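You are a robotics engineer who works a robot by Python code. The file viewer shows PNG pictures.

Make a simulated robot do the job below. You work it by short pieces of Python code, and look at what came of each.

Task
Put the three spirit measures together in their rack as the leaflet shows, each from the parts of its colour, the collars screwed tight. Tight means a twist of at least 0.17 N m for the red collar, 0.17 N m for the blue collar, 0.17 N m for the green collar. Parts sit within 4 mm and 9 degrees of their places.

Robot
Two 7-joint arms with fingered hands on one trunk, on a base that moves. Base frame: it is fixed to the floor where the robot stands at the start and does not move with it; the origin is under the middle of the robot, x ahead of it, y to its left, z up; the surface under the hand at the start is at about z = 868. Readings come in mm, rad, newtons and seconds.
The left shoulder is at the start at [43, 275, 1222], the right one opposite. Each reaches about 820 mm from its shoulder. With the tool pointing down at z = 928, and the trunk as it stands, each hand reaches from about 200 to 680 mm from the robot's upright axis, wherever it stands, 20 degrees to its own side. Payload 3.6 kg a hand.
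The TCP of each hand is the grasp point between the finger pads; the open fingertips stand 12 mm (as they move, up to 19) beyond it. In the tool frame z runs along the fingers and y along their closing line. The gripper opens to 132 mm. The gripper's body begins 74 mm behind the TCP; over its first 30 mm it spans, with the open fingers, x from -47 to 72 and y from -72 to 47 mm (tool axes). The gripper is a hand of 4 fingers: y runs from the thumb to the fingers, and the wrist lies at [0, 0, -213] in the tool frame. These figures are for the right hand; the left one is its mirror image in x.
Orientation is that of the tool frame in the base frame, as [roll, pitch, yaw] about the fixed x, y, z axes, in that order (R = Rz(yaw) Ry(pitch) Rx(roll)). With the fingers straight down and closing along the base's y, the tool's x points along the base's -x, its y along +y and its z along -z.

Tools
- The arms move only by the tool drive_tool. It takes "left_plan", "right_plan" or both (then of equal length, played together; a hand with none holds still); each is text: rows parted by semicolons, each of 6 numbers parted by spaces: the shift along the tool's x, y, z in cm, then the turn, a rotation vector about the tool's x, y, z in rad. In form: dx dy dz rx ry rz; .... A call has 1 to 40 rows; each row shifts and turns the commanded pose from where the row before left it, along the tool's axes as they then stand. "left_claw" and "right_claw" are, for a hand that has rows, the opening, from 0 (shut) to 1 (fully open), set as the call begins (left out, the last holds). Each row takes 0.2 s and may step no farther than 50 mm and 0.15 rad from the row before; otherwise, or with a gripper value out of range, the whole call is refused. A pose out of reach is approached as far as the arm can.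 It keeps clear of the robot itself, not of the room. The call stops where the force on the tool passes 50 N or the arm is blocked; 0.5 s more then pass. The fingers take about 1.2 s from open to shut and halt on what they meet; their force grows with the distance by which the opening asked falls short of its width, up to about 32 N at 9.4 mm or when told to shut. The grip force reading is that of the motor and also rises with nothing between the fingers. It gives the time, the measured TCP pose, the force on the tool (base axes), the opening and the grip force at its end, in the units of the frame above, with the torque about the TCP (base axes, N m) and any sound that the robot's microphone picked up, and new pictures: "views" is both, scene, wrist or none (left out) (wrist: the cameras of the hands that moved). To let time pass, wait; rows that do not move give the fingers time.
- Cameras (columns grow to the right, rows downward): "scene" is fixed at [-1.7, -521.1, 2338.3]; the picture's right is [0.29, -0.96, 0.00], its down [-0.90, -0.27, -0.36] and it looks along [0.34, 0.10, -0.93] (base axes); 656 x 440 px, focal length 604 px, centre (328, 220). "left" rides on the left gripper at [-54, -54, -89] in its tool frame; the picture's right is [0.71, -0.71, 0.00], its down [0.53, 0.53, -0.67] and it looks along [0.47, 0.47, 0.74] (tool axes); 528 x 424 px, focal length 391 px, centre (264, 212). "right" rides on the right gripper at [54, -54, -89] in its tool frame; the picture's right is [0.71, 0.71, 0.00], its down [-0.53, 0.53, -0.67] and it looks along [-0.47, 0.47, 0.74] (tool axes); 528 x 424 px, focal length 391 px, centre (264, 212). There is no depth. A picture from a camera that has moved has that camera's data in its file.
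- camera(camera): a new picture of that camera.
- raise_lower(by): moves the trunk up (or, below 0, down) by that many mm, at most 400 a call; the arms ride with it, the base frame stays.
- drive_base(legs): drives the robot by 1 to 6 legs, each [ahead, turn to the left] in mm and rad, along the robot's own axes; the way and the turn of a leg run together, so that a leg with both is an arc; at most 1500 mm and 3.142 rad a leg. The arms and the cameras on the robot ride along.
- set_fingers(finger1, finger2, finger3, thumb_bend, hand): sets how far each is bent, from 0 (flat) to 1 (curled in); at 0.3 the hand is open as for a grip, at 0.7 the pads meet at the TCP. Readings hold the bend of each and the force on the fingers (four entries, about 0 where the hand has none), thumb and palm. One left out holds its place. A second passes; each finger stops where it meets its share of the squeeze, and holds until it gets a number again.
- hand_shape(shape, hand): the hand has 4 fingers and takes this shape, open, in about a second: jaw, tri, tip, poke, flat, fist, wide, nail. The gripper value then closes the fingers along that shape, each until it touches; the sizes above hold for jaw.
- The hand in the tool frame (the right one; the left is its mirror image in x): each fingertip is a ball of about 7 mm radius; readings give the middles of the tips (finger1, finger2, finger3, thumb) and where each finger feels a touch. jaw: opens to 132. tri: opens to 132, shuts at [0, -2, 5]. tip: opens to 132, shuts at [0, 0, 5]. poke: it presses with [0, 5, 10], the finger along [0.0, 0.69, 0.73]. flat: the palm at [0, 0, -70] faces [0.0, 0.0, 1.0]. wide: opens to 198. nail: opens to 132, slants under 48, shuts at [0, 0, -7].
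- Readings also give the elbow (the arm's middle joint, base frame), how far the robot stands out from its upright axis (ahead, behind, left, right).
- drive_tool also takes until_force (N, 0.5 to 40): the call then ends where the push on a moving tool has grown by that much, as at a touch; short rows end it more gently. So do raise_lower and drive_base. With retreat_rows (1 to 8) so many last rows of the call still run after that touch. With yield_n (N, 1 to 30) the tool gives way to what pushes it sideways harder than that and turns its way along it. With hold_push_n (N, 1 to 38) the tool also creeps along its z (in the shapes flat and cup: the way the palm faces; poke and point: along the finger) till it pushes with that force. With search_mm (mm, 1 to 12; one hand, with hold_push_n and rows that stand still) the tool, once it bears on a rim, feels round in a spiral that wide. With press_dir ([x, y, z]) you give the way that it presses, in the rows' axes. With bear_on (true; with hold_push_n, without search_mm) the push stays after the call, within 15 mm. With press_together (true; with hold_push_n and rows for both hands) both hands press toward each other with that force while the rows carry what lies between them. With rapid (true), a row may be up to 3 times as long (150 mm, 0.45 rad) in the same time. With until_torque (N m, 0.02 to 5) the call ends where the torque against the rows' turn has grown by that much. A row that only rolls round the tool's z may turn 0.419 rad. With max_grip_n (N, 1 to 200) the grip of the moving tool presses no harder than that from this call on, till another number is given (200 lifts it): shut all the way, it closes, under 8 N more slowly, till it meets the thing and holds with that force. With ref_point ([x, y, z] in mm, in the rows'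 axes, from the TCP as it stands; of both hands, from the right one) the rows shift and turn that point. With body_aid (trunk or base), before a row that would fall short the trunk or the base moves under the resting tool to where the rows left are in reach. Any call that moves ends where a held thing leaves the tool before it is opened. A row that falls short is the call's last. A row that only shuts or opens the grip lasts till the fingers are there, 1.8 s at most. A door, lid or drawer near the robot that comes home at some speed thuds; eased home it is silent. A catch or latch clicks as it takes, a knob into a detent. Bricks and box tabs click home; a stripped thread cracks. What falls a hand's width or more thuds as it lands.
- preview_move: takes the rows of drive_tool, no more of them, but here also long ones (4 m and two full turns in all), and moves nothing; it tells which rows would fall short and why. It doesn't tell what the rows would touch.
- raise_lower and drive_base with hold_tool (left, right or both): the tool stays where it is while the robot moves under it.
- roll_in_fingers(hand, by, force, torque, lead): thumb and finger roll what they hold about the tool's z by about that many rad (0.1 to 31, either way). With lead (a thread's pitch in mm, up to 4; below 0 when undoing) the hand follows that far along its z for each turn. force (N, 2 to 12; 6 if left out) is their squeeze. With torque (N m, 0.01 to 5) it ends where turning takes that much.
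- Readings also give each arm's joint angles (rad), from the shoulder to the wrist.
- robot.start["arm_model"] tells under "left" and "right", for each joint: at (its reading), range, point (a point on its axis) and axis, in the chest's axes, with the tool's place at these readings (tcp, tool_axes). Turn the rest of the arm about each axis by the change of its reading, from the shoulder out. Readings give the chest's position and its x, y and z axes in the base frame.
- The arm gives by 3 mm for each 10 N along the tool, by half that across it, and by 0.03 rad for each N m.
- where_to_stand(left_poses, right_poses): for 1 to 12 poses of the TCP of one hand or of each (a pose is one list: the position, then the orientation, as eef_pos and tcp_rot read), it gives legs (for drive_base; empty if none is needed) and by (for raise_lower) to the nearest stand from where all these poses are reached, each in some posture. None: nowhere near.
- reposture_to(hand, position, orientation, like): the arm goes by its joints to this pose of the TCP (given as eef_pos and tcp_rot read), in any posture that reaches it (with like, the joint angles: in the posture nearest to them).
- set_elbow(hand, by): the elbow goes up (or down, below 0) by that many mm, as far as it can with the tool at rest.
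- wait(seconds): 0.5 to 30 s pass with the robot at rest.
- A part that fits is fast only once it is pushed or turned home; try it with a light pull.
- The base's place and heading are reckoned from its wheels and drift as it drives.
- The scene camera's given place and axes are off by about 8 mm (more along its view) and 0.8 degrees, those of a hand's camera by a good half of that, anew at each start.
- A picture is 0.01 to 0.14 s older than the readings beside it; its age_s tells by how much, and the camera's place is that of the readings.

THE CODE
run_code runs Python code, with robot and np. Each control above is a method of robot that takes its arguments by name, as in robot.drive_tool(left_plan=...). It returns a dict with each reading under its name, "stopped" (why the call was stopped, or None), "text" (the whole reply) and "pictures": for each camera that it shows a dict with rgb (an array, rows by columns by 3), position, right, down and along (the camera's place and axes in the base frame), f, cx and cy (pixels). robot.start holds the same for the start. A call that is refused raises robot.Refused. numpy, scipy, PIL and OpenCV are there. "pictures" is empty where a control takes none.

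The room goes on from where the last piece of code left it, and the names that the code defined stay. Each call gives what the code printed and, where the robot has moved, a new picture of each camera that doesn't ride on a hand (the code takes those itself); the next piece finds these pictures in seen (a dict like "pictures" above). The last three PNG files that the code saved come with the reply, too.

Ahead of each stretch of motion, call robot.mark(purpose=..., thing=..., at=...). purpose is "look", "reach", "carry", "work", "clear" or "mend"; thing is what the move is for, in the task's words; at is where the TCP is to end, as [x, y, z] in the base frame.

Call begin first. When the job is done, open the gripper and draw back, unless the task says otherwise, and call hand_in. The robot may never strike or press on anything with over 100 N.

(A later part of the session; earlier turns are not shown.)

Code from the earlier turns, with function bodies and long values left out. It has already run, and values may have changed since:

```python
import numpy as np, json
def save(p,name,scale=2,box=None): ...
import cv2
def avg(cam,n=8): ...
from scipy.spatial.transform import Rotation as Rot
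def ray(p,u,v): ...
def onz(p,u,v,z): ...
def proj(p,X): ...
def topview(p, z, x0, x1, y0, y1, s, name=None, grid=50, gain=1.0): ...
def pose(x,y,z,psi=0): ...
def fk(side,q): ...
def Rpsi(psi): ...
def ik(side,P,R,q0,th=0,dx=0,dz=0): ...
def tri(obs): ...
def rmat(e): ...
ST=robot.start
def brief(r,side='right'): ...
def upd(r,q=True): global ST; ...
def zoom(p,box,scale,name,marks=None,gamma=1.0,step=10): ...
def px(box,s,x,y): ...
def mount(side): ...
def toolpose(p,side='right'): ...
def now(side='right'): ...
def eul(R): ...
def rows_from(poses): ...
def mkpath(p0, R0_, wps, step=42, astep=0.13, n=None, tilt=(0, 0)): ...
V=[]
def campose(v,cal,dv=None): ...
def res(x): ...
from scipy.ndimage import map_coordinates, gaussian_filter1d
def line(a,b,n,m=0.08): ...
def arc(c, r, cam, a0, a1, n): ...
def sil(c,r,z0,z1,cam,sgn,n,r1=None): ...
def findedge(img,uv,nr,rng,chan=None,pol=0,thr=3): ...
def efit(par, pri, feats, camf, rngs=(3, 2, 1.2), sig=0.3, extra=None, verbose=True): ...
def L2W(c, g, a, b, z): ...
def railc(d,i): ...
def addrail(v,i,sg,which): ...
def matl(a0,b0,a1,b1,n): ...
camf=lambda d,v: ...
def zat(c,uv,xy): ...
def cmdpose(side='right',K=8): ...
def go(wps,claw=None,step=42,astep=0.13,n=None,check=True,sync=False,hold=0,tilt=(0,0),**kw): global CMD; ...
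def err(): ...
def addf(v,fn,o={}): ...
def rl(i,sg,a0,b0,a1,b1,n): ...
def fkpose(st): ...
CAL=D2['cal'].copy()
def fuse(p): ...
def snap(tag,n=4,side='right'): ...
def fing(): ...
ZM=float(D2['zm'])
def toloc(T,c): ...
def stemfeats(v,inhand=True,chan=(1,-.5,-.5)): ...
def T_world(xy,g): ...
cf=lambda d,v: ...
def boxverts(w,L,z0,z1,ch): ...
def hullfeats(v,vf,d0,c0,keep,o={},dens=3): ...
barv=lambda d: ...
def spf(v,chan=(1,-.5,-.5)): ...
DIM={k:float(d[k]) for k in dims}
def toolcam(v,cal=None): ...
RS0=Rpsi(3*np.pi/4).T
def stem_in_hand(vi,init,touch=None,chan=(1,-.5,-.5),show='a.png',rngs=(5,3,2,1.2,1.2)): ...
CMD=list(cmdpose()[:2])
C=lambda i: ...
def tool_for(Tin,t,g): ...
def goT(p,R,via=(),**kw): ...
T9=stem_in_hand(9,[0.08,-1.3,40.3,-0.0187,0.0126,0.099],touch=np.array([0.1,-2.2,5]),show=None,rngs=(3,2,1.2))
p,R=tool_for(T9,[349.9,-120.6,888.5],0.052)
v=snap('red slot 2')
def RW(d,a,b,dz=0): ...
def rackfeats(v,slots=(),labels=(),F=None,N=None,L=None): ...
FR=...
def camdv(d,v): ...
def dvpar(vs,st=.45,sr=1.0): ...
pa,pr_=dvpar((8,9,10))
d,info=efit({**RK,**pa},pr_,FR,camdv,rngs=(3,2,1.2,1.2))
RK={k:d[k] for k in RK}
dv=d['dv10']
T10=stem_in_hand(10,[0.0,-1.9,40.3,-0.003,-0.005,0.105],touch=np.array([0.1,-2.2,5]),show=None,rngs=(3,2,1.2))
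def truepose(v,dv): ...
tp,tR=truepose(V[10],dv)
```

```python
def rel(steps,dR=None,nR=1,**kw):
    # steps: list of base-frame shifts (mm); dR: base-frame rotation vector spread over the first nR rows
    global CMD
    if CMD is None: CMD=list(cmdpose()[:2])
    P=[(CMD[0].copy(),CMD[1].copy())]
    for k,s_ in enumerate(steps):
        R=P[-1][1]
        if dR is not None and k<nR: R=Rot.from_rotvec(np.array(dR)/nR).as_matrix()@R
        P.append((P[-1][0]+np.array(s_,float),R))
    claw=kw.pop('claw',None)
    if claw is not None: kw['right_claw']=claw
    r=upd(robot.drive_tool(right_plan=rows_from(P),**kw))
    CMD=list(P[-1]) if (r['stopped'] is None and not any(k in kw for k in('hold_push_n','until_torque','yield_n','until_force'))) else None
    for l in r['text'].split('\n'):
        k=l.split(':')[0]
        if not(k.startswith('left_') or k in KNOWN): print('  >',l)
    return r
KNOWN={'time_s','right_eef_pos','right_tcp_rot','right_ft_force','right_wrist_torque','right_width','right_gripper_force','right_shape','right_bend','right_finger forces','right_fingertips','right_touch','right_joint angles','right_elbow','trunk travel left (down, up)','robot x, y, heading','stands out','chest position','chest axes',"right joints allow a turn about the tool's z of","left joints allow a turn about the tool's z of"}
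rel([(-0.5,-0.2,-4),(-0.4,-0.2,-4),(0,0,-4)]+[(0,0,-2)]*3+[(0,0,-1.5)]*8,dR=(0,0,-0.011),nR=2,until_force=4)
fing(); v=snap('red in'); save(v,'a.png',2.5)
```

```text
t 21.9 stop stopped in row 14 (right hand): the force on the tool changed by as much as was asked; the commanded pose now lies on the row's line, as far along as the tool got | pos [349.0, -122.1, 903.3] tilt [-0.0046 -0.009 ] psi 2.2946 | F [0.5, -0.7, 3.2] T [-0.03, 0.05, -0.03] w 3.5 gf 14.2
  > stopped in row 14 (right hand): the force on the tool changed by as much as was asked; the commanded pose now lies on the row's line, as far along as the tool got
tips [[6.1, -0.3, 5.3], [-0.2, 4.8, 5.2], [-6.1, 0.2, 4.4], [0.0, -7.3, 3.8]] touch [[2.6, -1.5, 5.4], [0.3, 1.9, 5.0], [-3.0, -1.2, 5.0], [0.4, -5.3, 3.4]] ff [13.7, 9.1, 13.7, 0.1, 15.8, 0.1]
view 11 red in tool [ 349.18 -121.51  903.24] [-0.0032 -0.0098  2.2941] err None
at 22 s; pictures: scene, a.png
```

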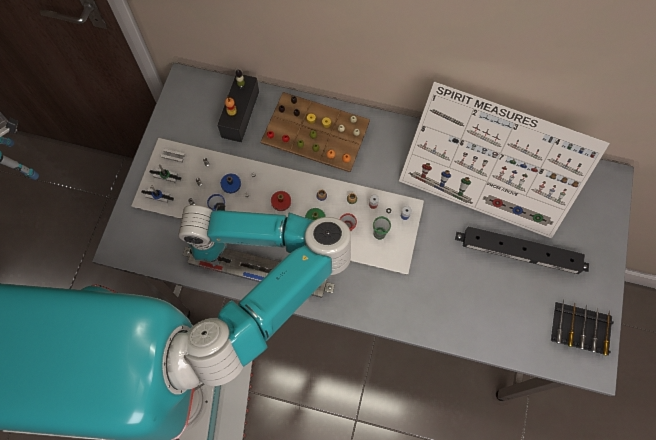

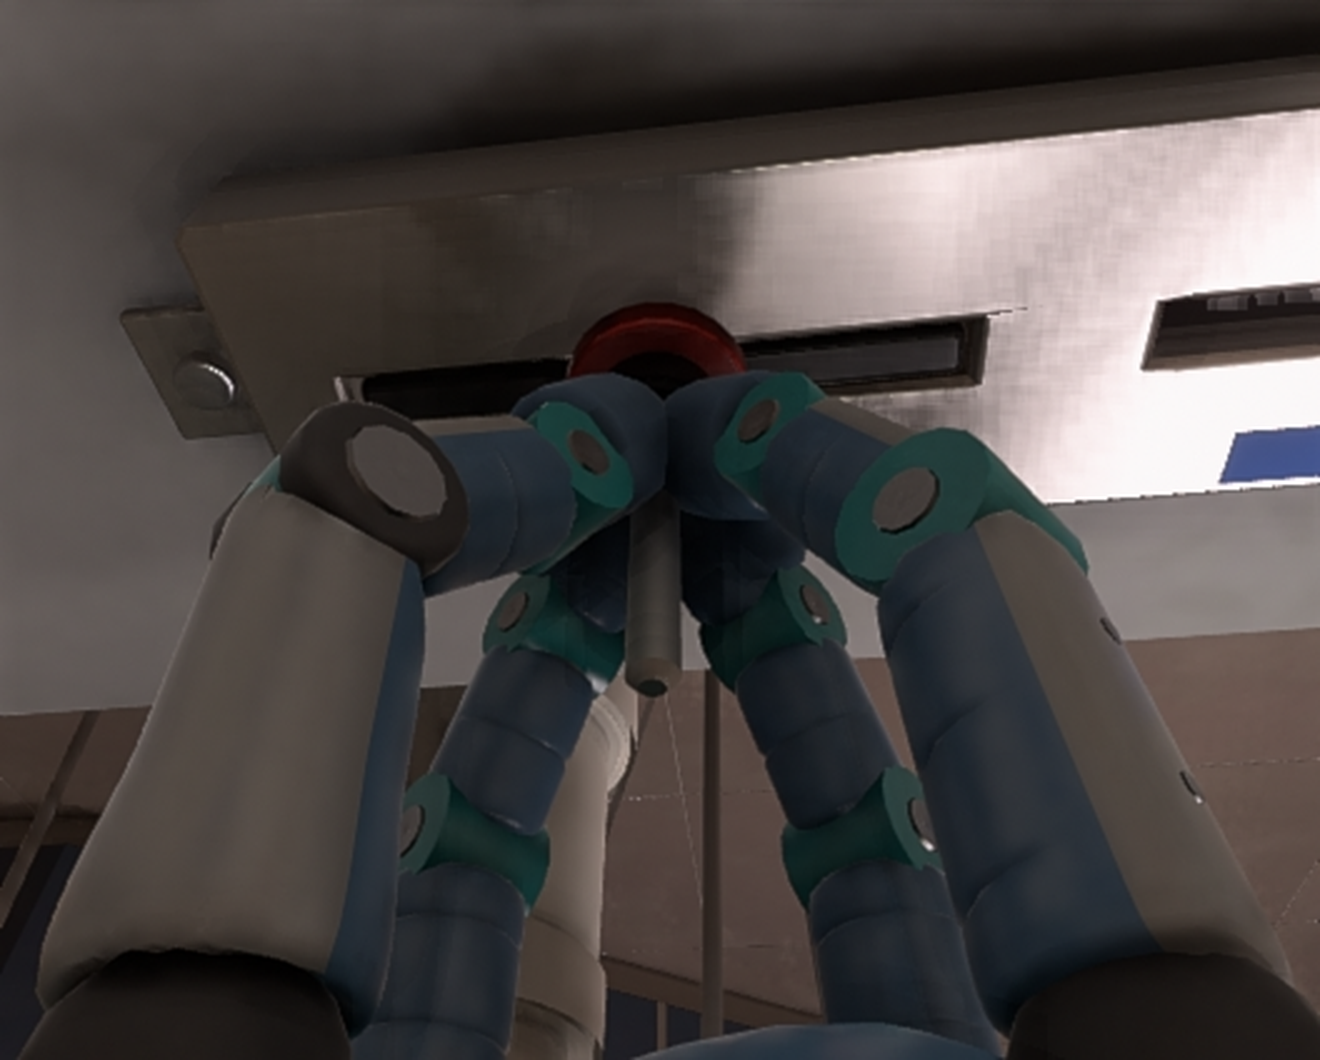

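```python
Q=np.array([onz(C(8),u/2,v/2,874.3) for u,v in[(119,108),(332,83),(335,106),(125,131)]]); cen=Q.mean(0); g_=np.arctan2(Q[1,0]+Q[2,0]-Q[0,0]-Q[3,0],-(Q[1,1]+Q[2,1]-Q[0,1]-Q[3,1]))
rc=np.array(L2W(cen[:2],0.044,0,8.96,0))[:2]; print(Q.round(1),g_,rc)
G=0.044; PSI=3*np.pi/4+G
SP={k:np.array(L2W(rc,G,0,-60*i,0))[:2] for i,k in enumerate(['red','green','blue'])}; print(SP)
robot.mark(purpose='clear',thing='red stem',at=[349,-121,960])
rel([(0,0,0)]*2,claw=0.3); fing()
x,y=CMD[0][:2]
robot.mark(purpose='reach',thing='blue stem',at=[*SP['blue'],906])
go([(x,y,950,eul(CMD[1])[2]),(x+15,y+25,985,2.32),(SP['blue'][0]-8,SP['blue'][1]-20,985,PSI-0.01),(*SP['blue'],950,PSI)],step=40)
v=snap('blue stem 1'); save(v,'a.png',2)
```

```text
[[578.2 113.7 874.3]
 [580.5  54.4 874.3]
 [574.5  55.1 874.3]
 [572.  114.7 874.3]] 0.040412214870299716 [585.26966027  84.88301739]
{'red': array([585.26966027,  84.88301739]), 'green': array([525.3277309 ,  82.24386915]), 'blue': array([465.38580153,  79.60472091])}
t 23.5 stop None | pos [349.2, -122.8, 903.7] tilt [-0.0046 -0.01  ] psi 2.2946 | F [0.1, 0.5, 0.0] T [0.01, 0.03, 0.03] w 38.4 gf 0.0
  > right_mean force: [0.19, -0.14, 0.88]
tips [[25.9, -0.5, 5.1], [0.1, 26.1, 4.9], [-26.3, -0.4, 5.1], [-0.3, -26.7, 5.6]] touch None ff [0.0, 0.0, 0.0, 0.0, 0.0, 0.0]
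t 25.9 stop None | pos [464.1, 79.1, 950.4] tilt [0.0016 0.003 ] psi 2.3976 | F [0.1, 0.0, -0.5] T [0.01, 0.03, 0.02] w 38.7 gf 0.0
view 12 blue stem 1 tool [463.99  79.23 950.06] [0.003  0.0026 2.398 ] err [-1.4  -0.37  0.06]
at 26 s; pictures: scene, a.png
```

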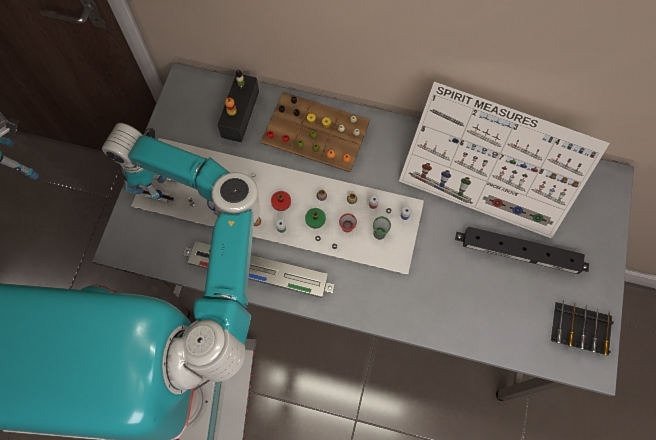

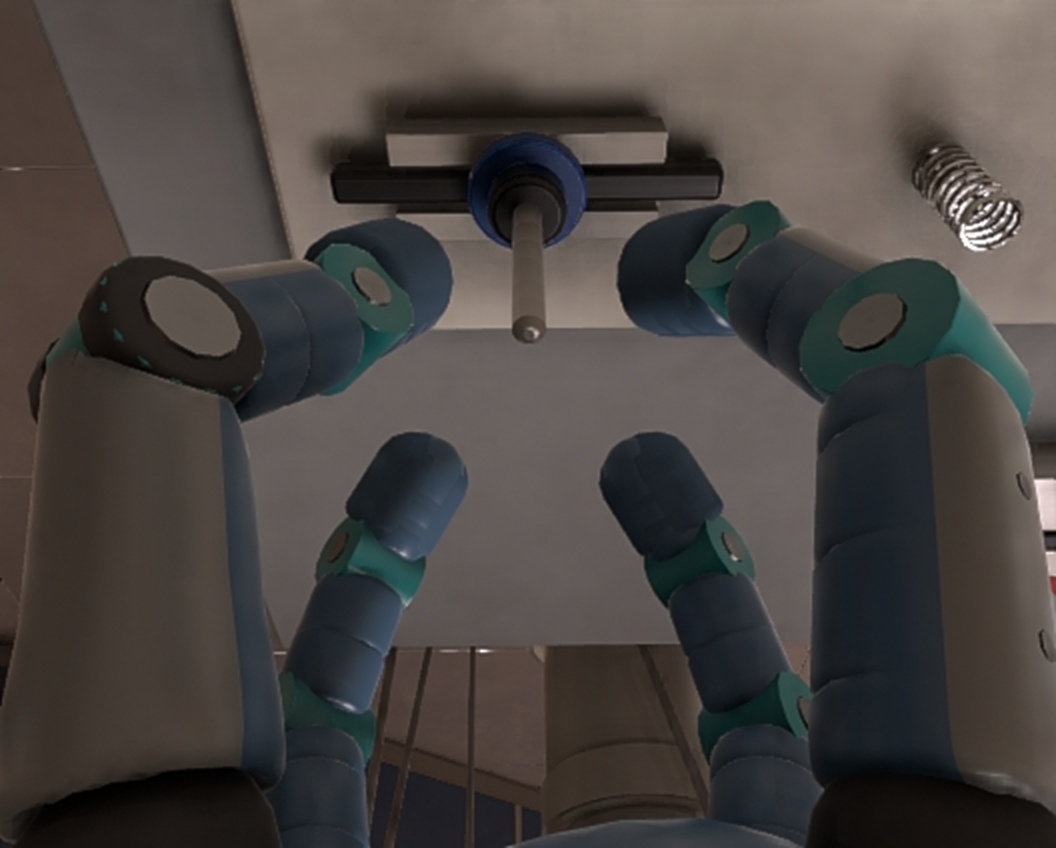

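```python
def locate_stem(vi,xy,z,g=None,bar=True,rngs=(5,3,2,1.2),zs=0.4,show=None,barmin=33,sp=(30,62)):
    c0=C(vi); g=G if g is None else g
    cf=lambda d,_:toloc((d['t'],Rot.from_euler('z',d['g']).as_matrix()),c0)
    par=dict(t=np.r_[xy,z],g=g)
    F=[(0,lambda d,c,a=a:sil([0,0],3.0,sp[0],sp[1],c,a,14),dict(thr=1.5)) for a in(1,-1)]
    F.append((0,lambda d,c:arc([0,0,64.15],3.0,c,130,230,7),dict(thr=1.0)))
    F.append((0,lambda d,c:arc([0,0,64.3],3.0,c,-60,60,7),dict(thr=1.5)))
    F+=[(0,lambda d,c,a=a:arc([0,0,14.2],12.77,c,a*50,a*90,6),dict(thr=3)) for a in(1,-1)]
    if bar: F+=hullfeats(0,lambda d:barv(DIM),par,cf(par,0),lambda Q:np.abs(Q[:,1])>barmin,dens=2.5)
    d,info=efit(par,dict(t=(par['t'],np.array([3,3,zs])),g=(g,.05)),F,cf,rngs=rngs)
    print('stem at',d['t'].round(2),info['sd']['t'].round(2),'g',round(d['g'],4))
    if show:
        m=info['marks'][0][0]; x0,y0=m.min(0)-12; x1,y1=m.max(0)+12
        zoom(V[vi],(x0,y0,x1,y1),min(900/(x1-x0),700/(y1-y0)),show,info['marks'][0],0.6)
    return d['t'],d['g']
t,g=locate_stem(12,SP['blue'],ZM)
def grip_stem(vi,t,g):
    e=V[vi]['tp']-CMD[0]; R=Rpsi(3*np.pi/4+g); p=np.r_[t[:2],t[2]+42]-R@np.array([0,-1.,0]); p[:2]-=e[:2]*0.8
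    goT(p,R,via=[(p[0],p[1],p[2]+22)],step=20,claw=0.2)
    rel([(0,0,0)]*7,claw=0.0,max_grip_n=8); fing()
assert np.linalg.norm(t[:2]-SP['blue'])<3
grip_stem(12,t,g); v=snap('blue grip')
T=stem_in_hand(len(V)-1,[0,-1,42,0,0,0],show='a.png')
```

```text
n 90 med|r| 0.173 rms 0.301 cost 28.7
stem at [466.52  79.92 864.79] [0.07 0.02 0.12] g 0.0471
t 27.1 stop None | pos [466.1, 79.6, 904.6] tilt [0.0016 0.001 ] psi 2.4066 | F [0.0, -0.1, -0.2] T [-0.02, 0.03, -0.01] w 26.5 gf 0.1
t 29.5 stop None | pos [466.1, 79.6, 904.8] tilt [0.0016 0.001 ] psi 2.4066 | F [0.4, 0.8, 0.4] T [0.01, 0.01, -0.01] w 0.0 gf 8.0
  > right_mean force: [0.01, 0.11, 0.23]
tips [[7.2, -0.8, 5.9], [-0.1, 8.3, 5.5], [-8.0, -0.2, 6.0], [0.1, -6.4, 5.1]] touch [[2.3, 0.8, 5.6], [0.1, 4.0, 5.1], [-3.3, 1.3, 6.3], [-1.7, -2.6, 4.5]] ff [8.9, 7.9, 8.4, 0.0, 7.0, 0.0]
view 13 blue grip tool [466.57  80.24 905.69] [0.0019 0.0008 2.4058] err [-0.4   0.76 -1.1 ]
n 50 med|r| 0.243 rms 0.463 cost 27.0
t [ 1.53 -0.47 40.78] [0.06 0.07 0.12] r [-0.0237  0.0213 -0.0023] [0.001  0.0021 0.0015]
axis at z=5 [ 1.47 -1.61  5.  ]
at 30 s; pictures: scene, a.png
```

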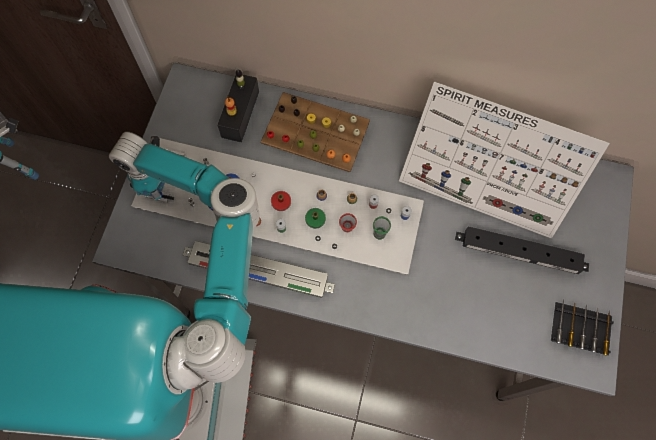

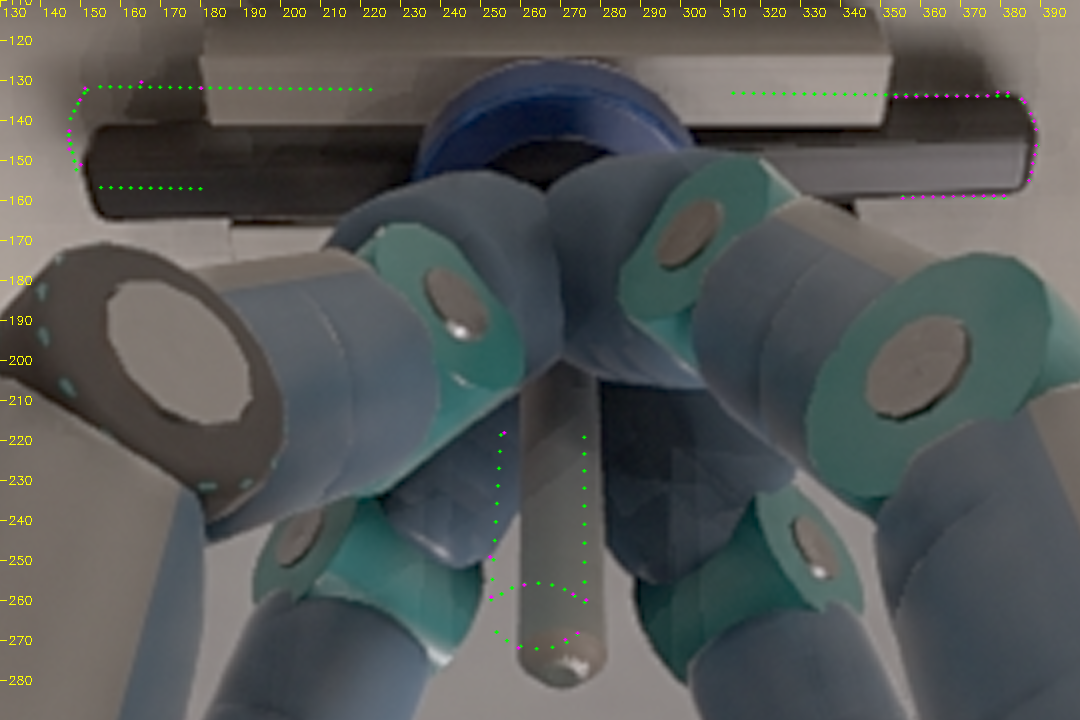

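```python
def touchc():
    t=np.array(ST['right_touch'],float); 
    return np.r_[.5*(t[0,0]+t[2,0]),.5*(t[1,1]+t[3,1]),t[:,2].mean()]
def stem_auto(vi,show='a.png',z0=41):
    import io,contextlib
    v=V[vi]; tc=toolcam(v); t0=touchc(); img=np.asarray(v['rgb'],float)
    g=np.sqrt(img/255).mean(2); gx=cv2.Sobel(cv2.GaussianBlur(g,(0,0),1.2),cv2.CV_64F,1,0); gy=cv2.Sobel(cv2.GaussianBlur(g,(0,0),1.2),cv2.CV_64F,0,1)
    base=dict(t=np.array([0,0,z0]),r=np.zeros(3)); c0=toloc((base['t'],RS0),tc)
    F=[(0,lambda d,c,a=a:sil([0,0],3.0,47,63,c,a,14),{}) for a in(1,-1)]+[(0,lambda d,c:arc([0,0,64.3],3.0,c,-60,60,9),{})]+hullfeats(0,lambda d:barv(DIM),base,c0,lambda Q:(np.abs(Q[:,1])>32)|((Q[:,0]>0)&(np.abs(Q[:,1])>16)),dens=2.5)
    PP=[f[1](base,c0) for f in F]; P=np.concatenate([p[0] for p in PP]); P2=np.concatenate([p[1] for p in PP])
    def sc(x):
        R=RS0@Rot.from_rotvec(x[3:]).as_matrix(); t=np.array([x[0],x[1],5])-R[:,2]*(x[2]-5)
        uv=proj(tc,P@R.T+t); tg=proj(tc,P2@R.T+t)-uv; tg/=np.linalg.norm(tg,axis=1)[:,None]
        a=map_coordinates(gx,[uv[:,1]-.5,uv[:,0]-.5],order=1)*-tg[:,1]+map_coordinates(gy,[uv[:,1]-.5,uv[:,0]-.5],order=1)*tg[:,0]
        return -np.sqrt(np.abs(a)+1e-4).mean()
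    from scipy.optimize import differential_evolution
    s=differential_evolution(sc,[(t0[0]-1.5,t0[0]+1.5),(t0[1]-1.5,t0[1]+1.5),(z0-3,z0+2.5),(-.06,.06),(-.06,.06),(-.2,.2)],seed=0,popsize=25,maxiter=120,tol=1e-4,polish=False)
    x=s.x; R=RS0@Rot.from_rotvec(x[3:]).as_matrix(); t=np.array([x[0],x[1],5])-R[:,2]*(x[2]-5)
    return stem_in_hand(vi,np.r_[t,x[3:]],touch=t0,show=show,rngs=(2.5,1.5,1.2))
def slot(k): return np.array(RW(RK,-k*RK['P'],0))
robot.mark(purpose='carry',thing='blue stem',at=[*slot(1)[:2],904])
x,y=CMD[0][:2]; ps=eul(CMD[1])[2]; s1=slot(1)
go([(x,y,925,ps),(x-4,y-6,970,ps),(410,-90,990,ps),(s1[0]+4,s1[1]+15,975,ps-.02),(s1[0]+2,s1[1],945,ps-.03)],step=36); fing()
v=snap('blue slot 1'); T=stem_auto(len(V)-1); save(v,'b.png',2)
```

```text
t 32.6 stop None | pos [356.1, -236.9, 944.2] tilt [-0.0006  0.    ] psi 2.3776 | F [-0.1, 0.2, 0.0] T [-0.02, -0.05, -0.01] w 0.0 gf 8.2
tips [[7.2, -0.8, 5.9], [0.2, 8.7, 4.9], [-8.0, -0.2, 6.0], [0.1, -6.4, 5.1]] touch [[2.1, 0.6, 5.9], [-0.5, 4.2, 4.8], [-3.3, 1.5, 6.3], [0.2, -1.5, 5.5]] ff [8.7, 7.6, 8.5, 0.1, 6.0, 0.0]
view 14 blue slot 1 tool [ 355.63 -237.2   943.8 ] [-0.001  -0.0006  2.3765] err [-1.19 -1.34 -1.2 ]
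n 132 med|r| 0.127 rms 0.246 cost 28.5
t [-0.14  1.41 41.56] [0.04 0.04 0.08] r [ 0.0105 -0.0137  0.0879] [0.0006 0.0012 0.0006]
axis at z=5 [-0.19  2.04  5.  ]
at 33 s; pictures: scene, a.png, b.png
```

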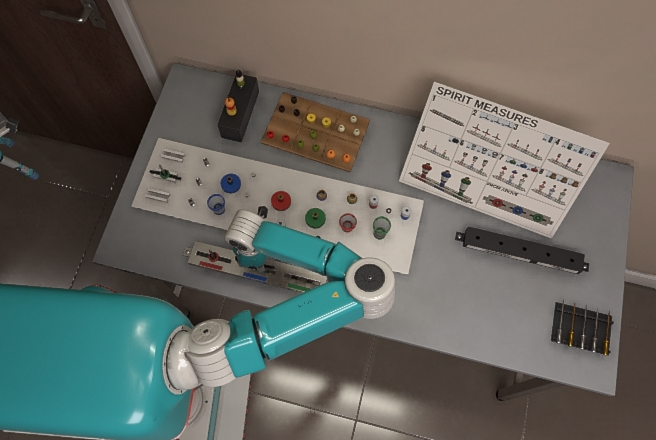

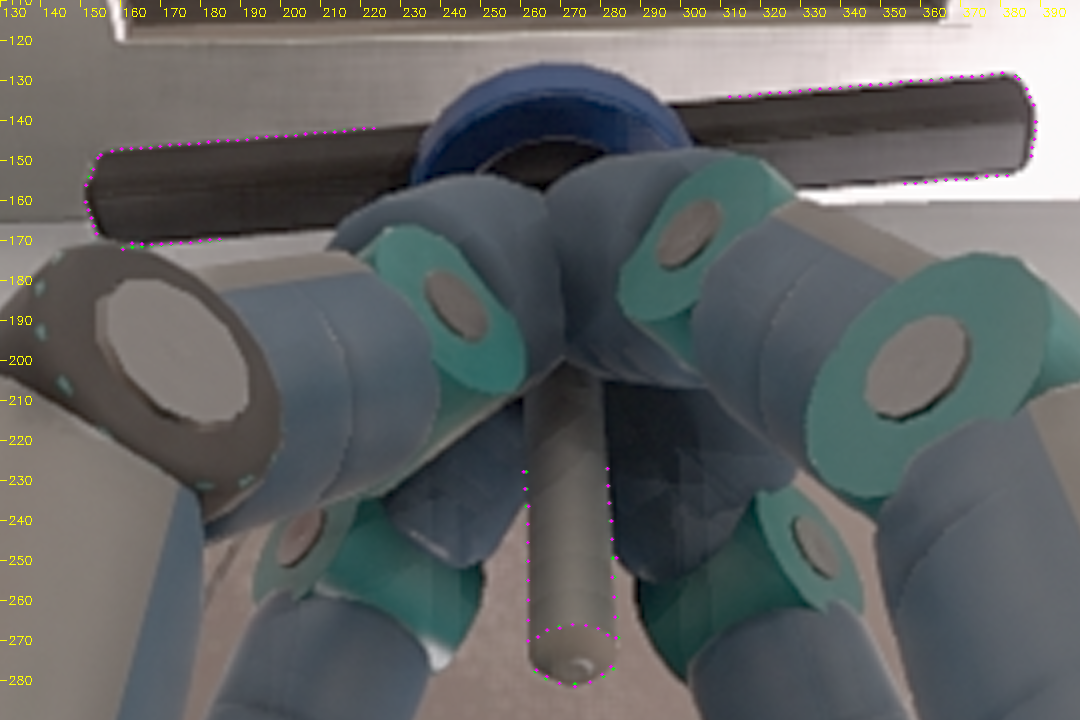

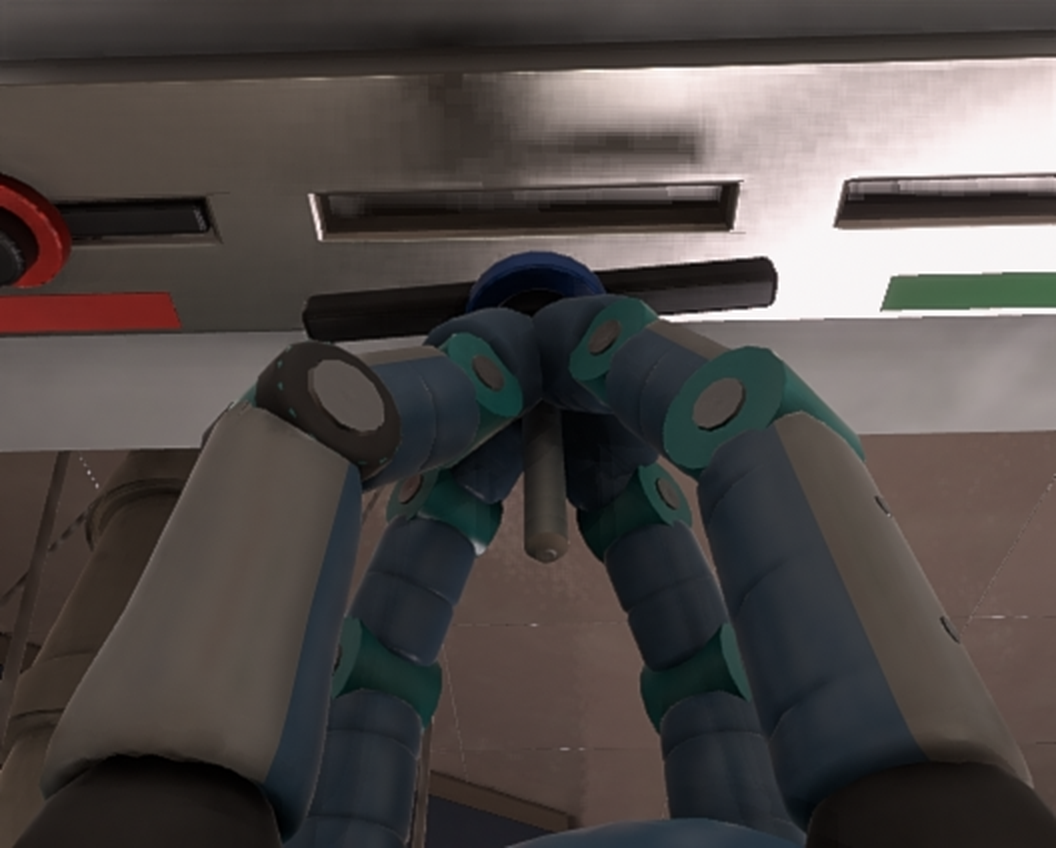

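```python
FR+=rackfeats(14,[(0,'R'),(1,'FNLR'),(2,'FNL')],[(0,'R'),(2,'FNL')],F=(-20,-210),N=(-170,-235))
FR+=rackfeats(11,[(0,'R'),(1,'L')],[(1,'L')],F=(-5,-80),N=(-60,-98),L=(25,-3))
pa,pr_=dvpar((8,9,10,11,14))
d,info=efit({**RK,**pa},pr_,FR,camdv,rngs=(4,3,2,1.2,1.2))
for k in d: print(k,np.round(d[k],3).tolist(),end='; ')
RK={k:d[k] for k in RK}
def correct(vi,dv,Tin,tgt,g):
    # commanded pose that brings the held part to (tgt, yaw g)
    tp,tR=truepose(V[vi],dv); p,R=tool_for(Tin,tgt,g)
    print('\npart now',(tp+tR@Tin[0]).round(2),Rot.from_matrix(tR@Tin[1]).as_euler('xyz').round(4),'target',np.round(tgt,2),round(g,4))
    dRv=Rot.from_matrix(R@tR.T).as_rotvec(); return p-tp,dRv
dp,dr=correct(14,d['dv14'],T,slot(1)+[0,0,8],RK['g']); print(dp,dr)
rel([dp*w for w in(.3,.4,.3)],dR=dr,nR=3)
v=snap('blue slot 2'); vi=len(V)-1; T=stem_auto(vi,show=None); save(v,'b.png',2)
def locrack(vi,F,rngs=(4,3,2,1.2)):
    pa,pr_=dvpar((vi,),0.7,1.0)
    d,info=efit(pa,pr_,[(v,lambda d,c,fn=fn:fn(RK,c),o) for v,fn,o in F],camdv,rngs=rngs); print('dv',d['dv%d'%vi].round(2)); V[vi]['dv']=d['dv%d'%vi]; return d['dv%d'%vi]
dv=locrack(vi,rackfeats(vi,[(0,'R'),(1,'FLR'),(2,'FNL')],[(0,'R'),(2,'FNL')],F=(-30,-200),N=(-170,-215)))
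dp,dr=correct(vi,dv,T,slot(1),RK['g']); print(dp,dr)
```

```text
n 454 med|r| 0.156 rms 0.267 cost 118.9
c [350.088, -120.477]; g 0.044; z 873.175; sl 46.557; sw 5.917; P 115.187; l0 29.952; lb0 -18.268; lb1 -28.067; eF 29.341; eN -29.654; eL 59.378; dv8 [-0.142, 0.275, -0.242, 0.496, -0.459, -0.15]; dv9 [0.413, 0.146, 0.14, -0.026, 0.054, -0.27]; dv10 [0.233, 0.062, -0.391, -0.304, 0.354, -0.08]; dv11 [-0.468, -0.425, 0.557, -0.575, 0.385, -0.209]; dv14 [-0.034, -0.058, -0.063, 1.339, -0.515, 0.337]; 
part now [ 354.55 -238.07  902.17] [ 0.0123 -0.0152  0.1085] target [ 355.11 -235.55  881.18] 0.0436
[  1.21698968   2.98818451 -21.03169935] [-0.01347014  0.01421379 -0.06495912]
t 33.7 stop None | pos [357.5, -233.1, 924.3] tilt [0.0186 0.    ] psi 2.3086 | F [-0.1, 0.3, 0.6] T [0.02, -0.01, 0.03] w 0.0 gf 7.9
view 15 blue slot 2 tool [ 357.15 -232.89  924.66] [ 0.0184 -0.0003  2.3084] err [-0.88 -0.02  0.69]
n 128 med|r| 0.175 rms 0.303 cost 40.1
t [-0.12  1.64 41.4 ] [0.04 0.04 0.08] r [ 0.0034 -0.0045  0.0857] [0.0006 0.0012 0.0006]
axis at z=5 [-0.14  1.85  5.  ]
n 92 med|r| 0.174 rms 0.353 cost 36.8
dv [-0.09  0.2  -0.05  1.95 -1.05  1.44]

part now [ 355.23 -234.12  883.25] [-0.0065  0.0085  0.0393] target [ 355.11 -235.55  873.18] 0.0436
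[ -0.47015228  -1.7112181  -10.0515056 ] [ 0.00686602 -0.00820435  0.00424773]
at 34 s; pictures: scene, b.png
```

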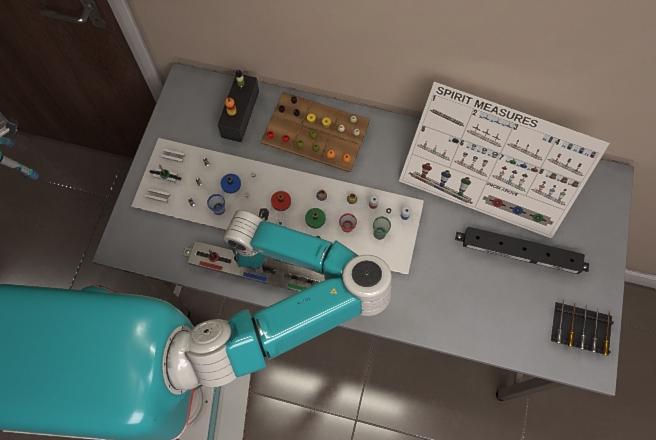

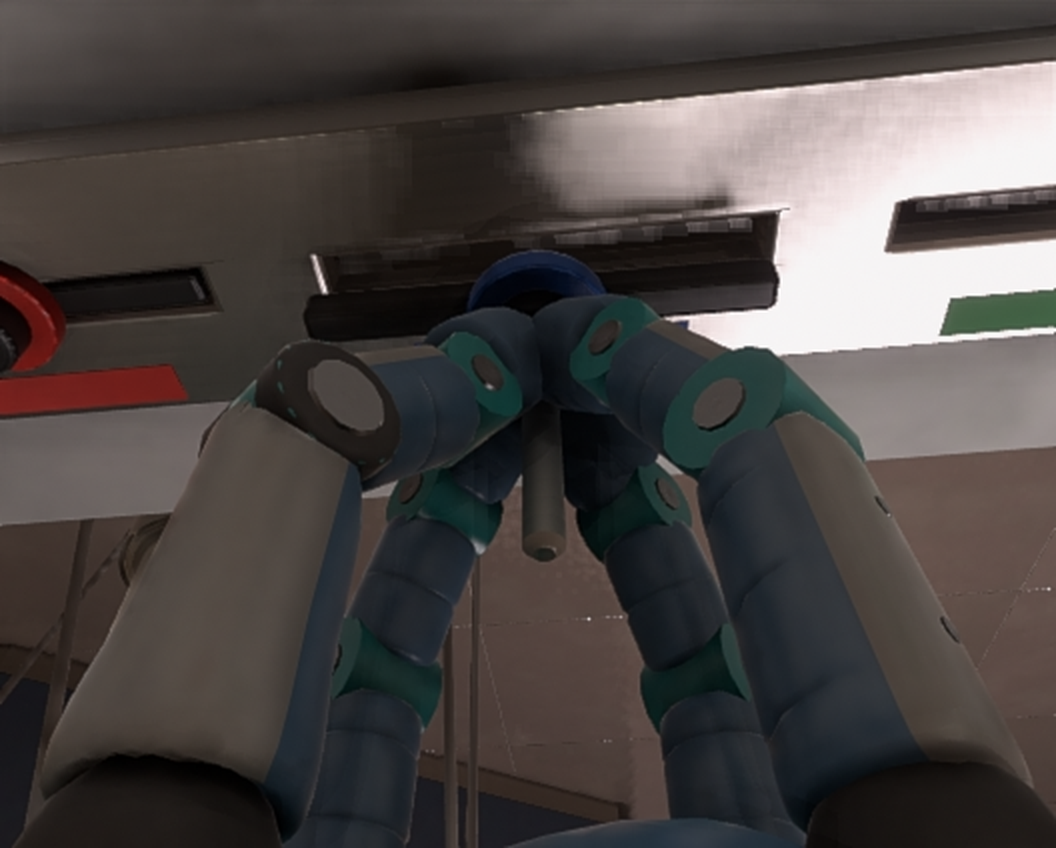

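```python
def lower(dp,dr,extra=12,f=4,fine=1.5):
    # take out the side error in the first rows, then go on down slowly
    h=-dp[2]; st=[(dp[0]*.6,dp[1]*.6,-h*.3),(dp[0]*.4,dp[1]*.4,-h*.3),(0,0,-h*.2),(0,0,-h*.2)]
    n=int(np.ceil(extra/fine)); return rel(st+[(0,0,-fine)]*n,dR=dr,nR=2,until_force=f)
lower(dp,dr*0.7,extra=14); fing(); v=snap('blue in'); save(v,'a.png',1.5); print('bar bottom',v['tp'][2]-41.3)
```

```text
t 36.9 stop stopped in row 14 (right hand): the force on the tool changed by as much as was asked; the commanded pose now lies on the row's line, as far along as the tool got | pos [358.0, -234.0, 903.9] tilt [0.0186 0.    ] psi 2.3106 | F [-0.2, -0.2, 2.7] T [0.02, -0.01, -0.02] w 0.0 gf 8.4
  > stopped in row 14 (right hand): the force on the tool changed by as much as was asked; the commanded pose now lies on the row's line, as far along as the tool got
tips [[7.2, -0.8, 5.9], [-0.2, 8.1, 4.5], [-6.5, -0.5, 5.5], [0.1, -6.4, 5.1]] touch [[3.0, 1.0, 6.3], [0.3, 3.6, 4.5], [-3.4, 0.7, 5.1], [0.2, -2.0, 5.5]] ff [8.6, 8.7, 8.8, 0.0, 5.5, 0.0]
view 16 blue in tool [ 356.89 -233.33  904.52] [ 0.0178 -0.0011  2.3097] err None
bar bottom 863.2221268979135
at 37 s; pictures: scene, a.png
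```

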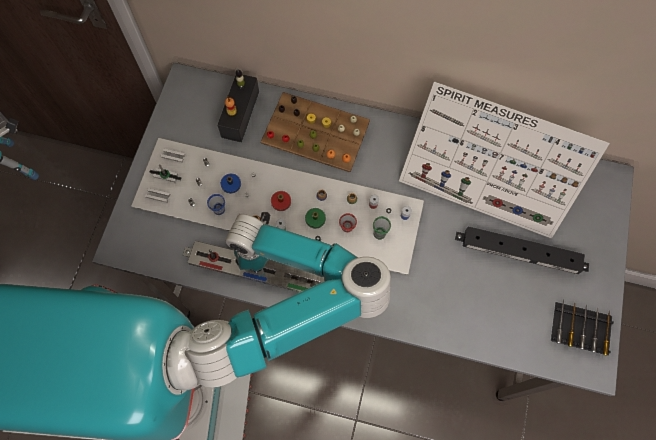

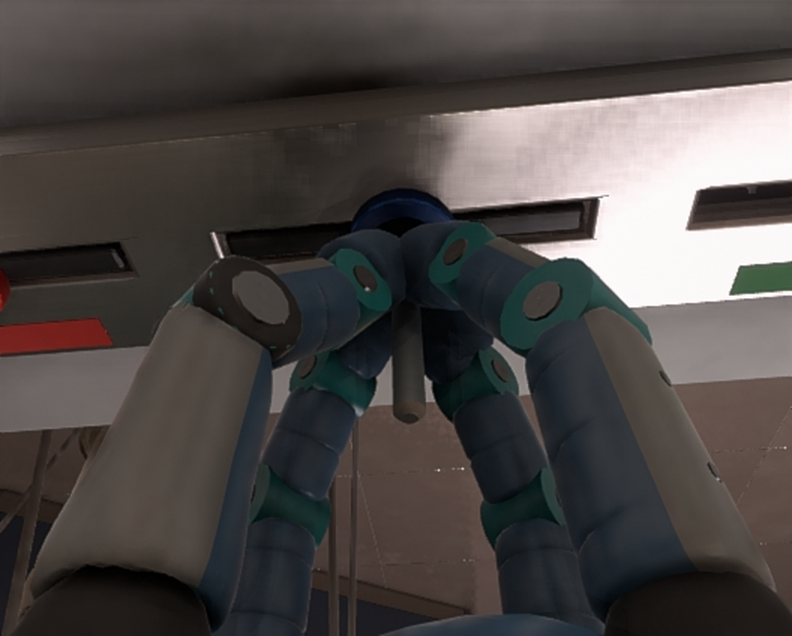

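```python
robot.mark(purpose='clear',thing='blue stem',at=[356,-234,955])
rel([(0,0,0)]*2,claw=0.3)
x,y=CMD[0][:2]; SP['green']=SP['green']+[0.8,0.3]
robot.mark(purpose='reach',thing='green stem',at=[*SP['green'],906])
go([(x,y,948,eul(CMD[1])[2]),(x+15,y+25,980,2.32),(SP['green'][0]-12,SP['green'][1]-25,978,PSI-0.01),(*SP['green'],950,PSI)],step=42)
v=snap('green stem 1'); vi=len(V)-1
t,g=locate_stem(vi,SP['green'],ZM,show='b.png')
assert np.linalg.norm(t[:2]-SP['green'])<3
grip_stem(vi,t,g); v=snap('green grip'); save(v,'a.png',1.5)
```

```text
t 38.5 stop None | pos [357.7, -234.2, 904.6] tilt [0.0186 0.    ] psi 2.3106 | F [-0.7, -0.4, 0.6] T [0.01, 0.01, 0.0] w 38.3 gf 0.0
  > right_mean force: [-0.05, -0.22, 0.78]
t 41.3 stop None | pos [524.0, 83.7, 951.3] tilt [-0.0026 -0.002 ] psi 2.3976 | F [0.0, 0.4, 0.4] T [-0.01, 0.01, 0.01] w 38.1 gf 0.1
view 17 green stem 1 tool [523.61  83.58 950.73] [-0.0024 -0.0026  2.3976] err [-2.52  1.04  0.73]
n 95 med|r| 0.174 rms 0.308 cost 31.1
stem at [525.65  83.24 864.57] [0.07 0.02 0.12] g 0.0466
t 42.5 stop None | pos [526.2, 81.2, 905.6] tilt [-0.0006 -0.002 ] psi 2.4046 | F [-0.4, 0.2, -0.5] T [0.01, -0.01, -0.01] w 26.2 gf 0.1
t 44.9 stop None | pos [526.1, 81.3, 906.0] tilt [-0.0016 -0.002 ] psi 2.4046 | F [-0.2, 0.0, 0.0] T [-0.02, -0.02, 0.0] w 0.0 gf 5.6
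  > right_mean force: [-0.21, -0.09, 0.23]
tips [[7.3, 0.3, 4.2], [-0.2, 5.9, 6.2], [-6.7, -0.5, 5.9], [-0.2, -7.5, 5.2]] touch [[2.8, -1.3, 4.5], [0.6, 2.3, 6.4], [-3.4, -0.9, 6.6], [-1.1, -4.2, 6.5]] ff [4.9, 6.3, 6.0, 0.1, 6.4, 0.0]
view 18 green grip tool [526.07  81.8  905.98] [-0.0011 -0.0019  2.4042] err [-0.93  0.14 -0.59]
at 45 s; pictures: scene, b.png, a.png
```

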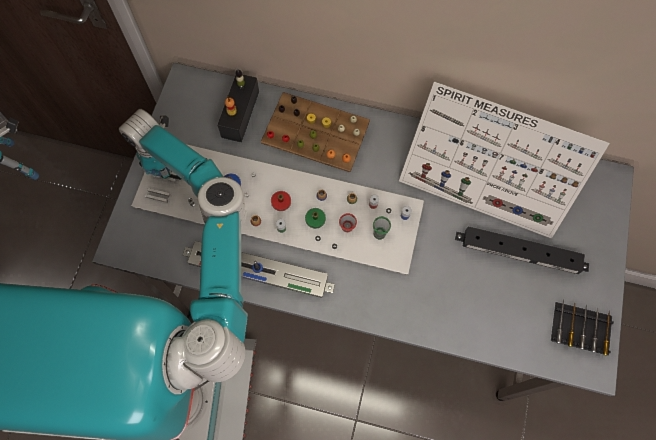

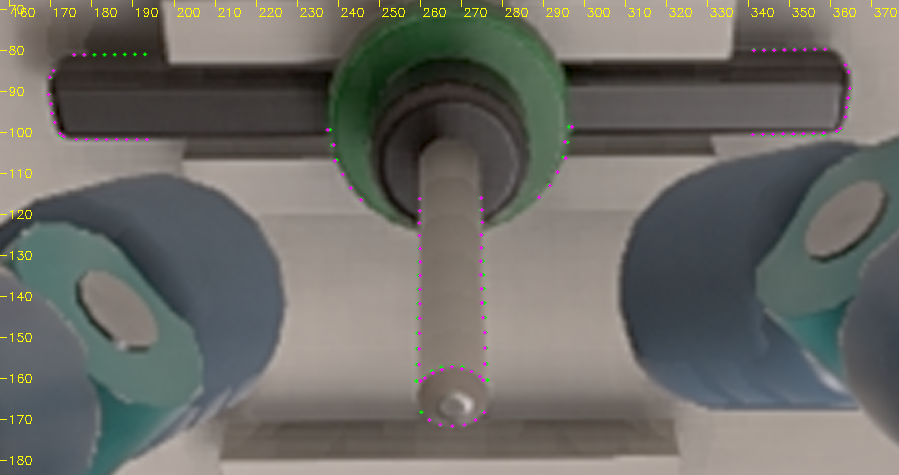

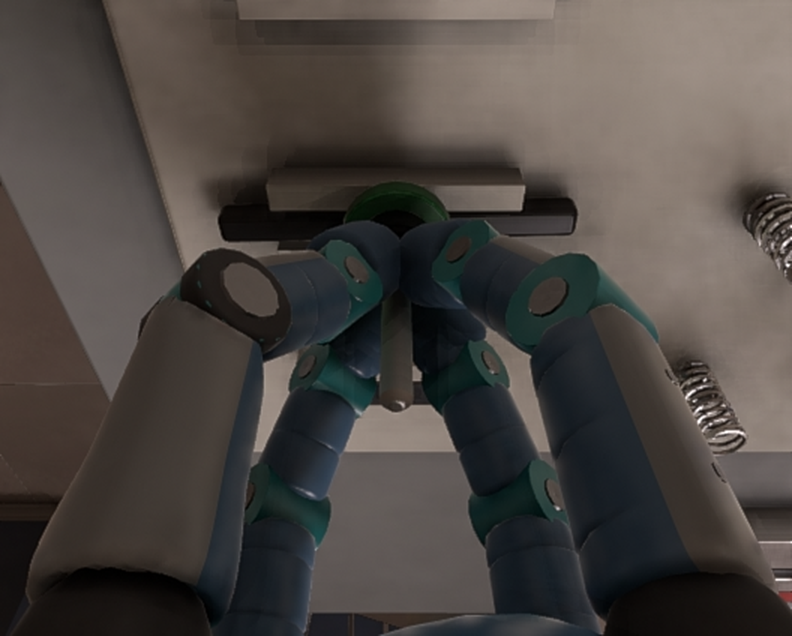

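```python
robot.mark(purpose='carry',thing='green stem',at=[*slot(2)[:2],904])
x,y=CMD[0][:2]; ps=eul(CMD[1])[2]; s1=slot(2)
go([(x,y,925,ps),(x-6,y-8,972,ps),(425,-130,992,ps),(s1[0]+10,s1[1]+25,985,ps-.03),(s1[0]+1,s1[1],945,ps-.05)],step=40); fing()
v=snap('green slot 1'); vi=len(V)-1; T=stem_auto(vi,show=None); save(v,'b.png',2)
dv=locrack(vi,rackfeats(vi,[(1,'R'),(2,'FNLR')],[(1,'R')],F=(-140,-280)),rngs=(5,3,2,1.2))
dp,dr=correct(vi,dv,T,slot(2)+[0,0,7],RK['g']); print(dp,dr)
```

```text
t 49.1 stop None | pos [362.1, -350.6, 946.1] tilt [0.0016 0.002 ] psi 2.3526 | F [-0.8, -0.8, -0.2] T [0.02, -0.01, 0.0] w 0.8 gf 8.1
tips [[7.3, 0.3, 4.2], [-0.4, 4.9, 5.5], [-6.7, -0.5, 5.9], [-0.2, -8.3, 5.7]] touch [[3.3, -3.0, 5.6], [0.2, 0.8, 4.8], [-2.2, -0.8, 6.4], [-0.2, -5.5, 5.2]] ff [5.5, 8.0, 7.0, 0.0, 9.6, 0.1]
view 19 green slot 1 tool [ 361.77 -350.7   945.59] [0.0016 0.0012 2.3536] err [ 0.64 -0.07  0.59]
n 134 med|r| 0.124 rms 0.221 cost 25.1
t [ 0.62 -0.97 41.74] [0.04 0.04 0.08] r [-0.0147  0.0029  0.1157] [0.0006 0.0011 0.0005]
axis at z=5 [ 0.28 -1.41  5.  ]
n 68 med|r| 0.141 rms 0.208 cost 13.4
dv [ 0.09 -0.22  0.62  0.14  0.27  0.01]

part now [ 362.96 -350.75  904.47] [-0.0162  0.0045  0.1131] target [ 360.13 -350.63  880.18] 0.0436
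[ -3.00354487  -0.49074574 -24.30563762] [ 0.01655226 -0.0032556  -0.06952964]
at 49 s; pictures: scene, b.png
```

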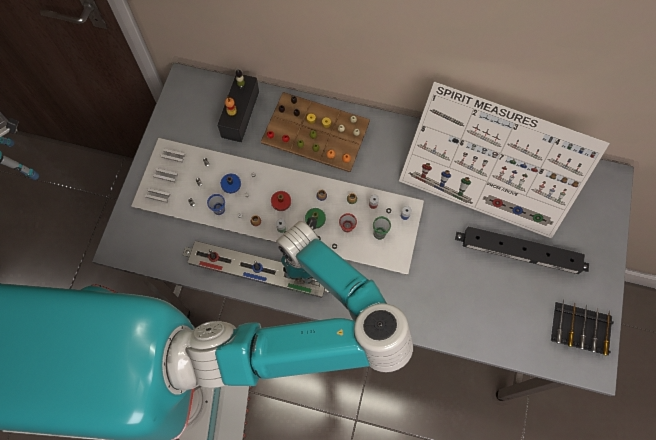

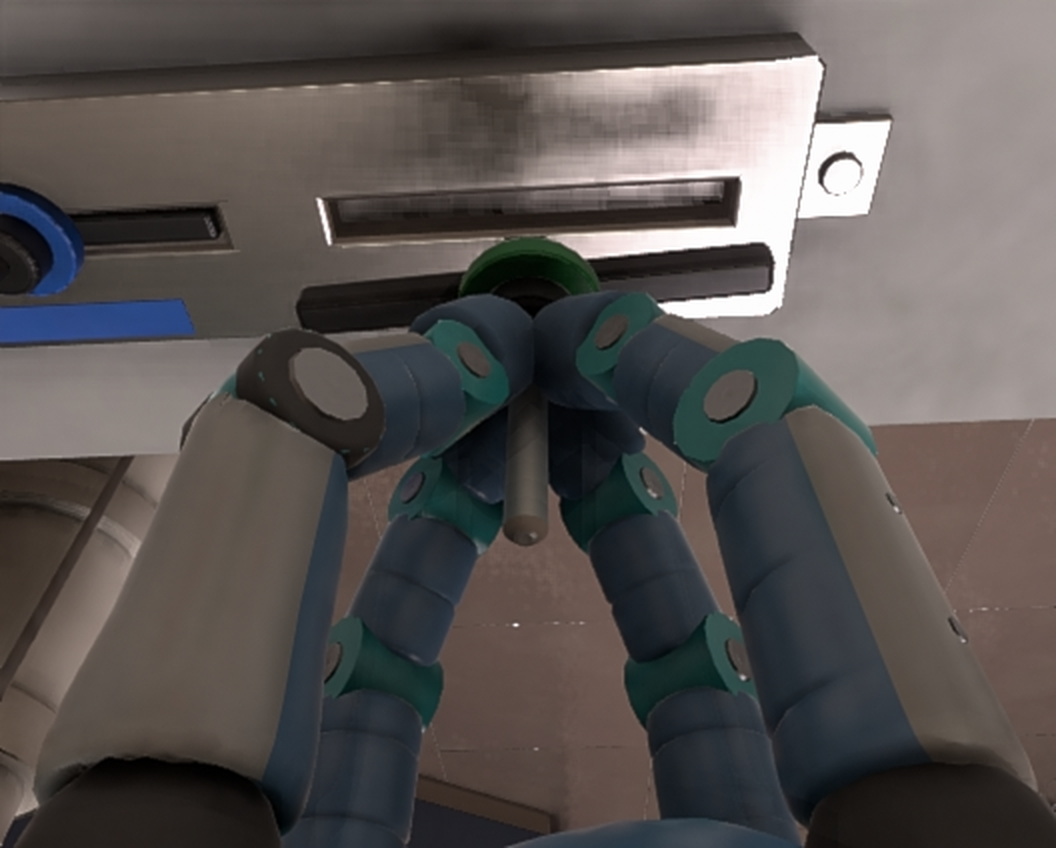

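```python
def correct2(vi,dv,Tin,tgt,g,k=0.6):
    tp,tR=truepose(V[vi],dv); p,R=tool_for(Tin,tgt,g)
    print('part now',(tp+tR@Tin[0]).round(2),Rot.from_matrix(tR@Tin[1]).as_euler('xyz').round(4),'target',np.round(tgt,2),round(g,4))
    dr=Rot.from_matrix(R@tR.T).as_rotvec(); dr[:2]*=k; R=Rot.from_rotvec(dr).as_matrix()@tR
    return np.array(tgt)-R@Tin[0]-tp,dr
dp,dr=correct2(vi,dv,T,slot(2)+[0,0,7],RK['g'])
rel([dp*w for w in(.3,.4,.3)],dR=dr,nR=3)
v=snap('green slot 2'); vi=len(V)-1; T=stem_auto(vi,show=None)
dv=locrack(vi,rackfeats(vi,[(1,'R'),(2,'FLR')],[(1,'R')],F=(-150,-280)),rngs=(5,3,2,1.2))
dp,dr=correct2(vi,dv,T,slot(2),RK['g']); print(dp,dr)
assert np.linalg.norm(dp[:2])<2.5 and abs(dr[2])<0.03
lower(dp,dr,extra=14); fing(); v=snap('green in'); save(v,'a.png',1.5); print('bar bottom',v['tp'][2]-T[0][2])
```

```text
part now [ 362.96 -350.75  904.47] [-0.0162  0.0045  0.1131] target [ 360.13 -350.63  880.18] 0.0436
t 50.2 stop None | pos [358.7, -349.9, 920.5] tilt [-0.0046 -0.004 ] psi 2.2856 | F [-1.1, 1.4, 0.4] T [-0.01, 0.0, 0.03] w 0.8 gf 5.3
view 20 green slot 2 tool [ 358.52 -350.25  920.31] [-0.0046 -0.0045  2.2848] err [ 0.33  0.6  -0.39]
n 111 med|r| 0.4 rms 0.557 cost 87.2
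t [ 2.31 -3.21 42.7 ] [0.05 0.04 0.1 ] r [-0.0151 -0.0282  0.19  ] [0.0007 0.0016 0.0008]
axis at z=5 [ 1.2  -2.75  5.  ]
n 51 med|r| 0.196 rms 0.409 cost 24.4
dv [-1.09 -0.19  0.68 -0.4   0.01 -0.82]
part now [ 361.4  -349.83  878.29] [-0.0118 -0.0278  0.1179] target [ 360.13 -350.63  873.18] 0.0436
[-0.57723482 -0.77896653 -5.05645646] [ 0.00571327  0.01722091 -0.07412541]
Traceback (most recent call last):
  File "code40", line 12, in <module>
    assert np.linalg.norm(dp[:2])<2.5 and abs(dr[2])<0.03
           ^^^^^^^^^^^^^^^^^^^^^^^^^^^^^^^^^^^^^^^^^^^^^^
AssertionError
at 50 s; pictures: scene
```

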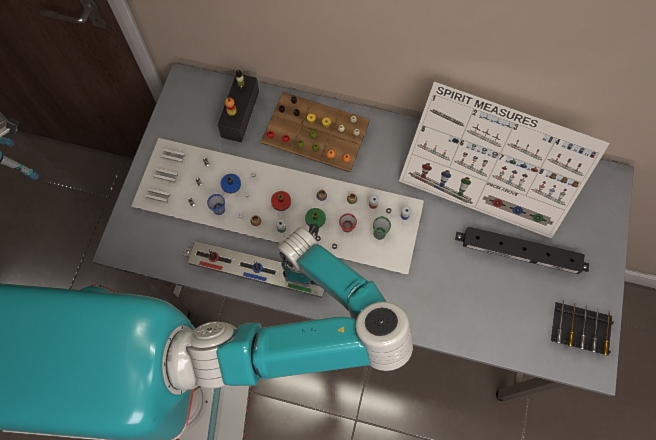

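```python
T=stem_in_hand(vi,[0.62,-0.97,41.74,-0.0147,0.0029,0.1157],touch=touchc(),show='a.png',rngs=(3,2,1.2)); fing()
save(V[vi],'b.png',2)
dp,dr=correct2(vi,dv,T,slot(2),RK['g']); print(dp,dr)
```

```text
n 123 med|r| 0.171 rms 0.295 cost 39.5
t [ 1.1  -0.98 41.71] [0.04 0.04 0.08] r [-0.027  -0.0092  0.1181] [0.0006 0.0011 0.0006]
axis at z=5 [ 0.14 -1.38  5.  ]
tips [[8.5, -0.5, 5.1], [-0.3, 5.5, 5.1], [-6.7, -0.5, 5.9], [0.0, -8.5, 5.9]] touch [[2.7, -2.5, 5.1], [0.4, 1.4, 6.5], [-1.8, -0.9, 5.8], [0.5, -5.6, 4.8]] ff [4.7, 5.9, 5.5, 0.0, 7.7, 0.0]
part now [ 358.92 -350.38  879.28] [-0.0215 -0.0084  0.0459] target [ 360.13 -350.63  873.18] 0.0436
[ 1.44531141 -0.77326969 -6.09901889] [ 0.01266825  0.00561438 -0.00223903]
at 50 s; pictures: a.png, b.png
```

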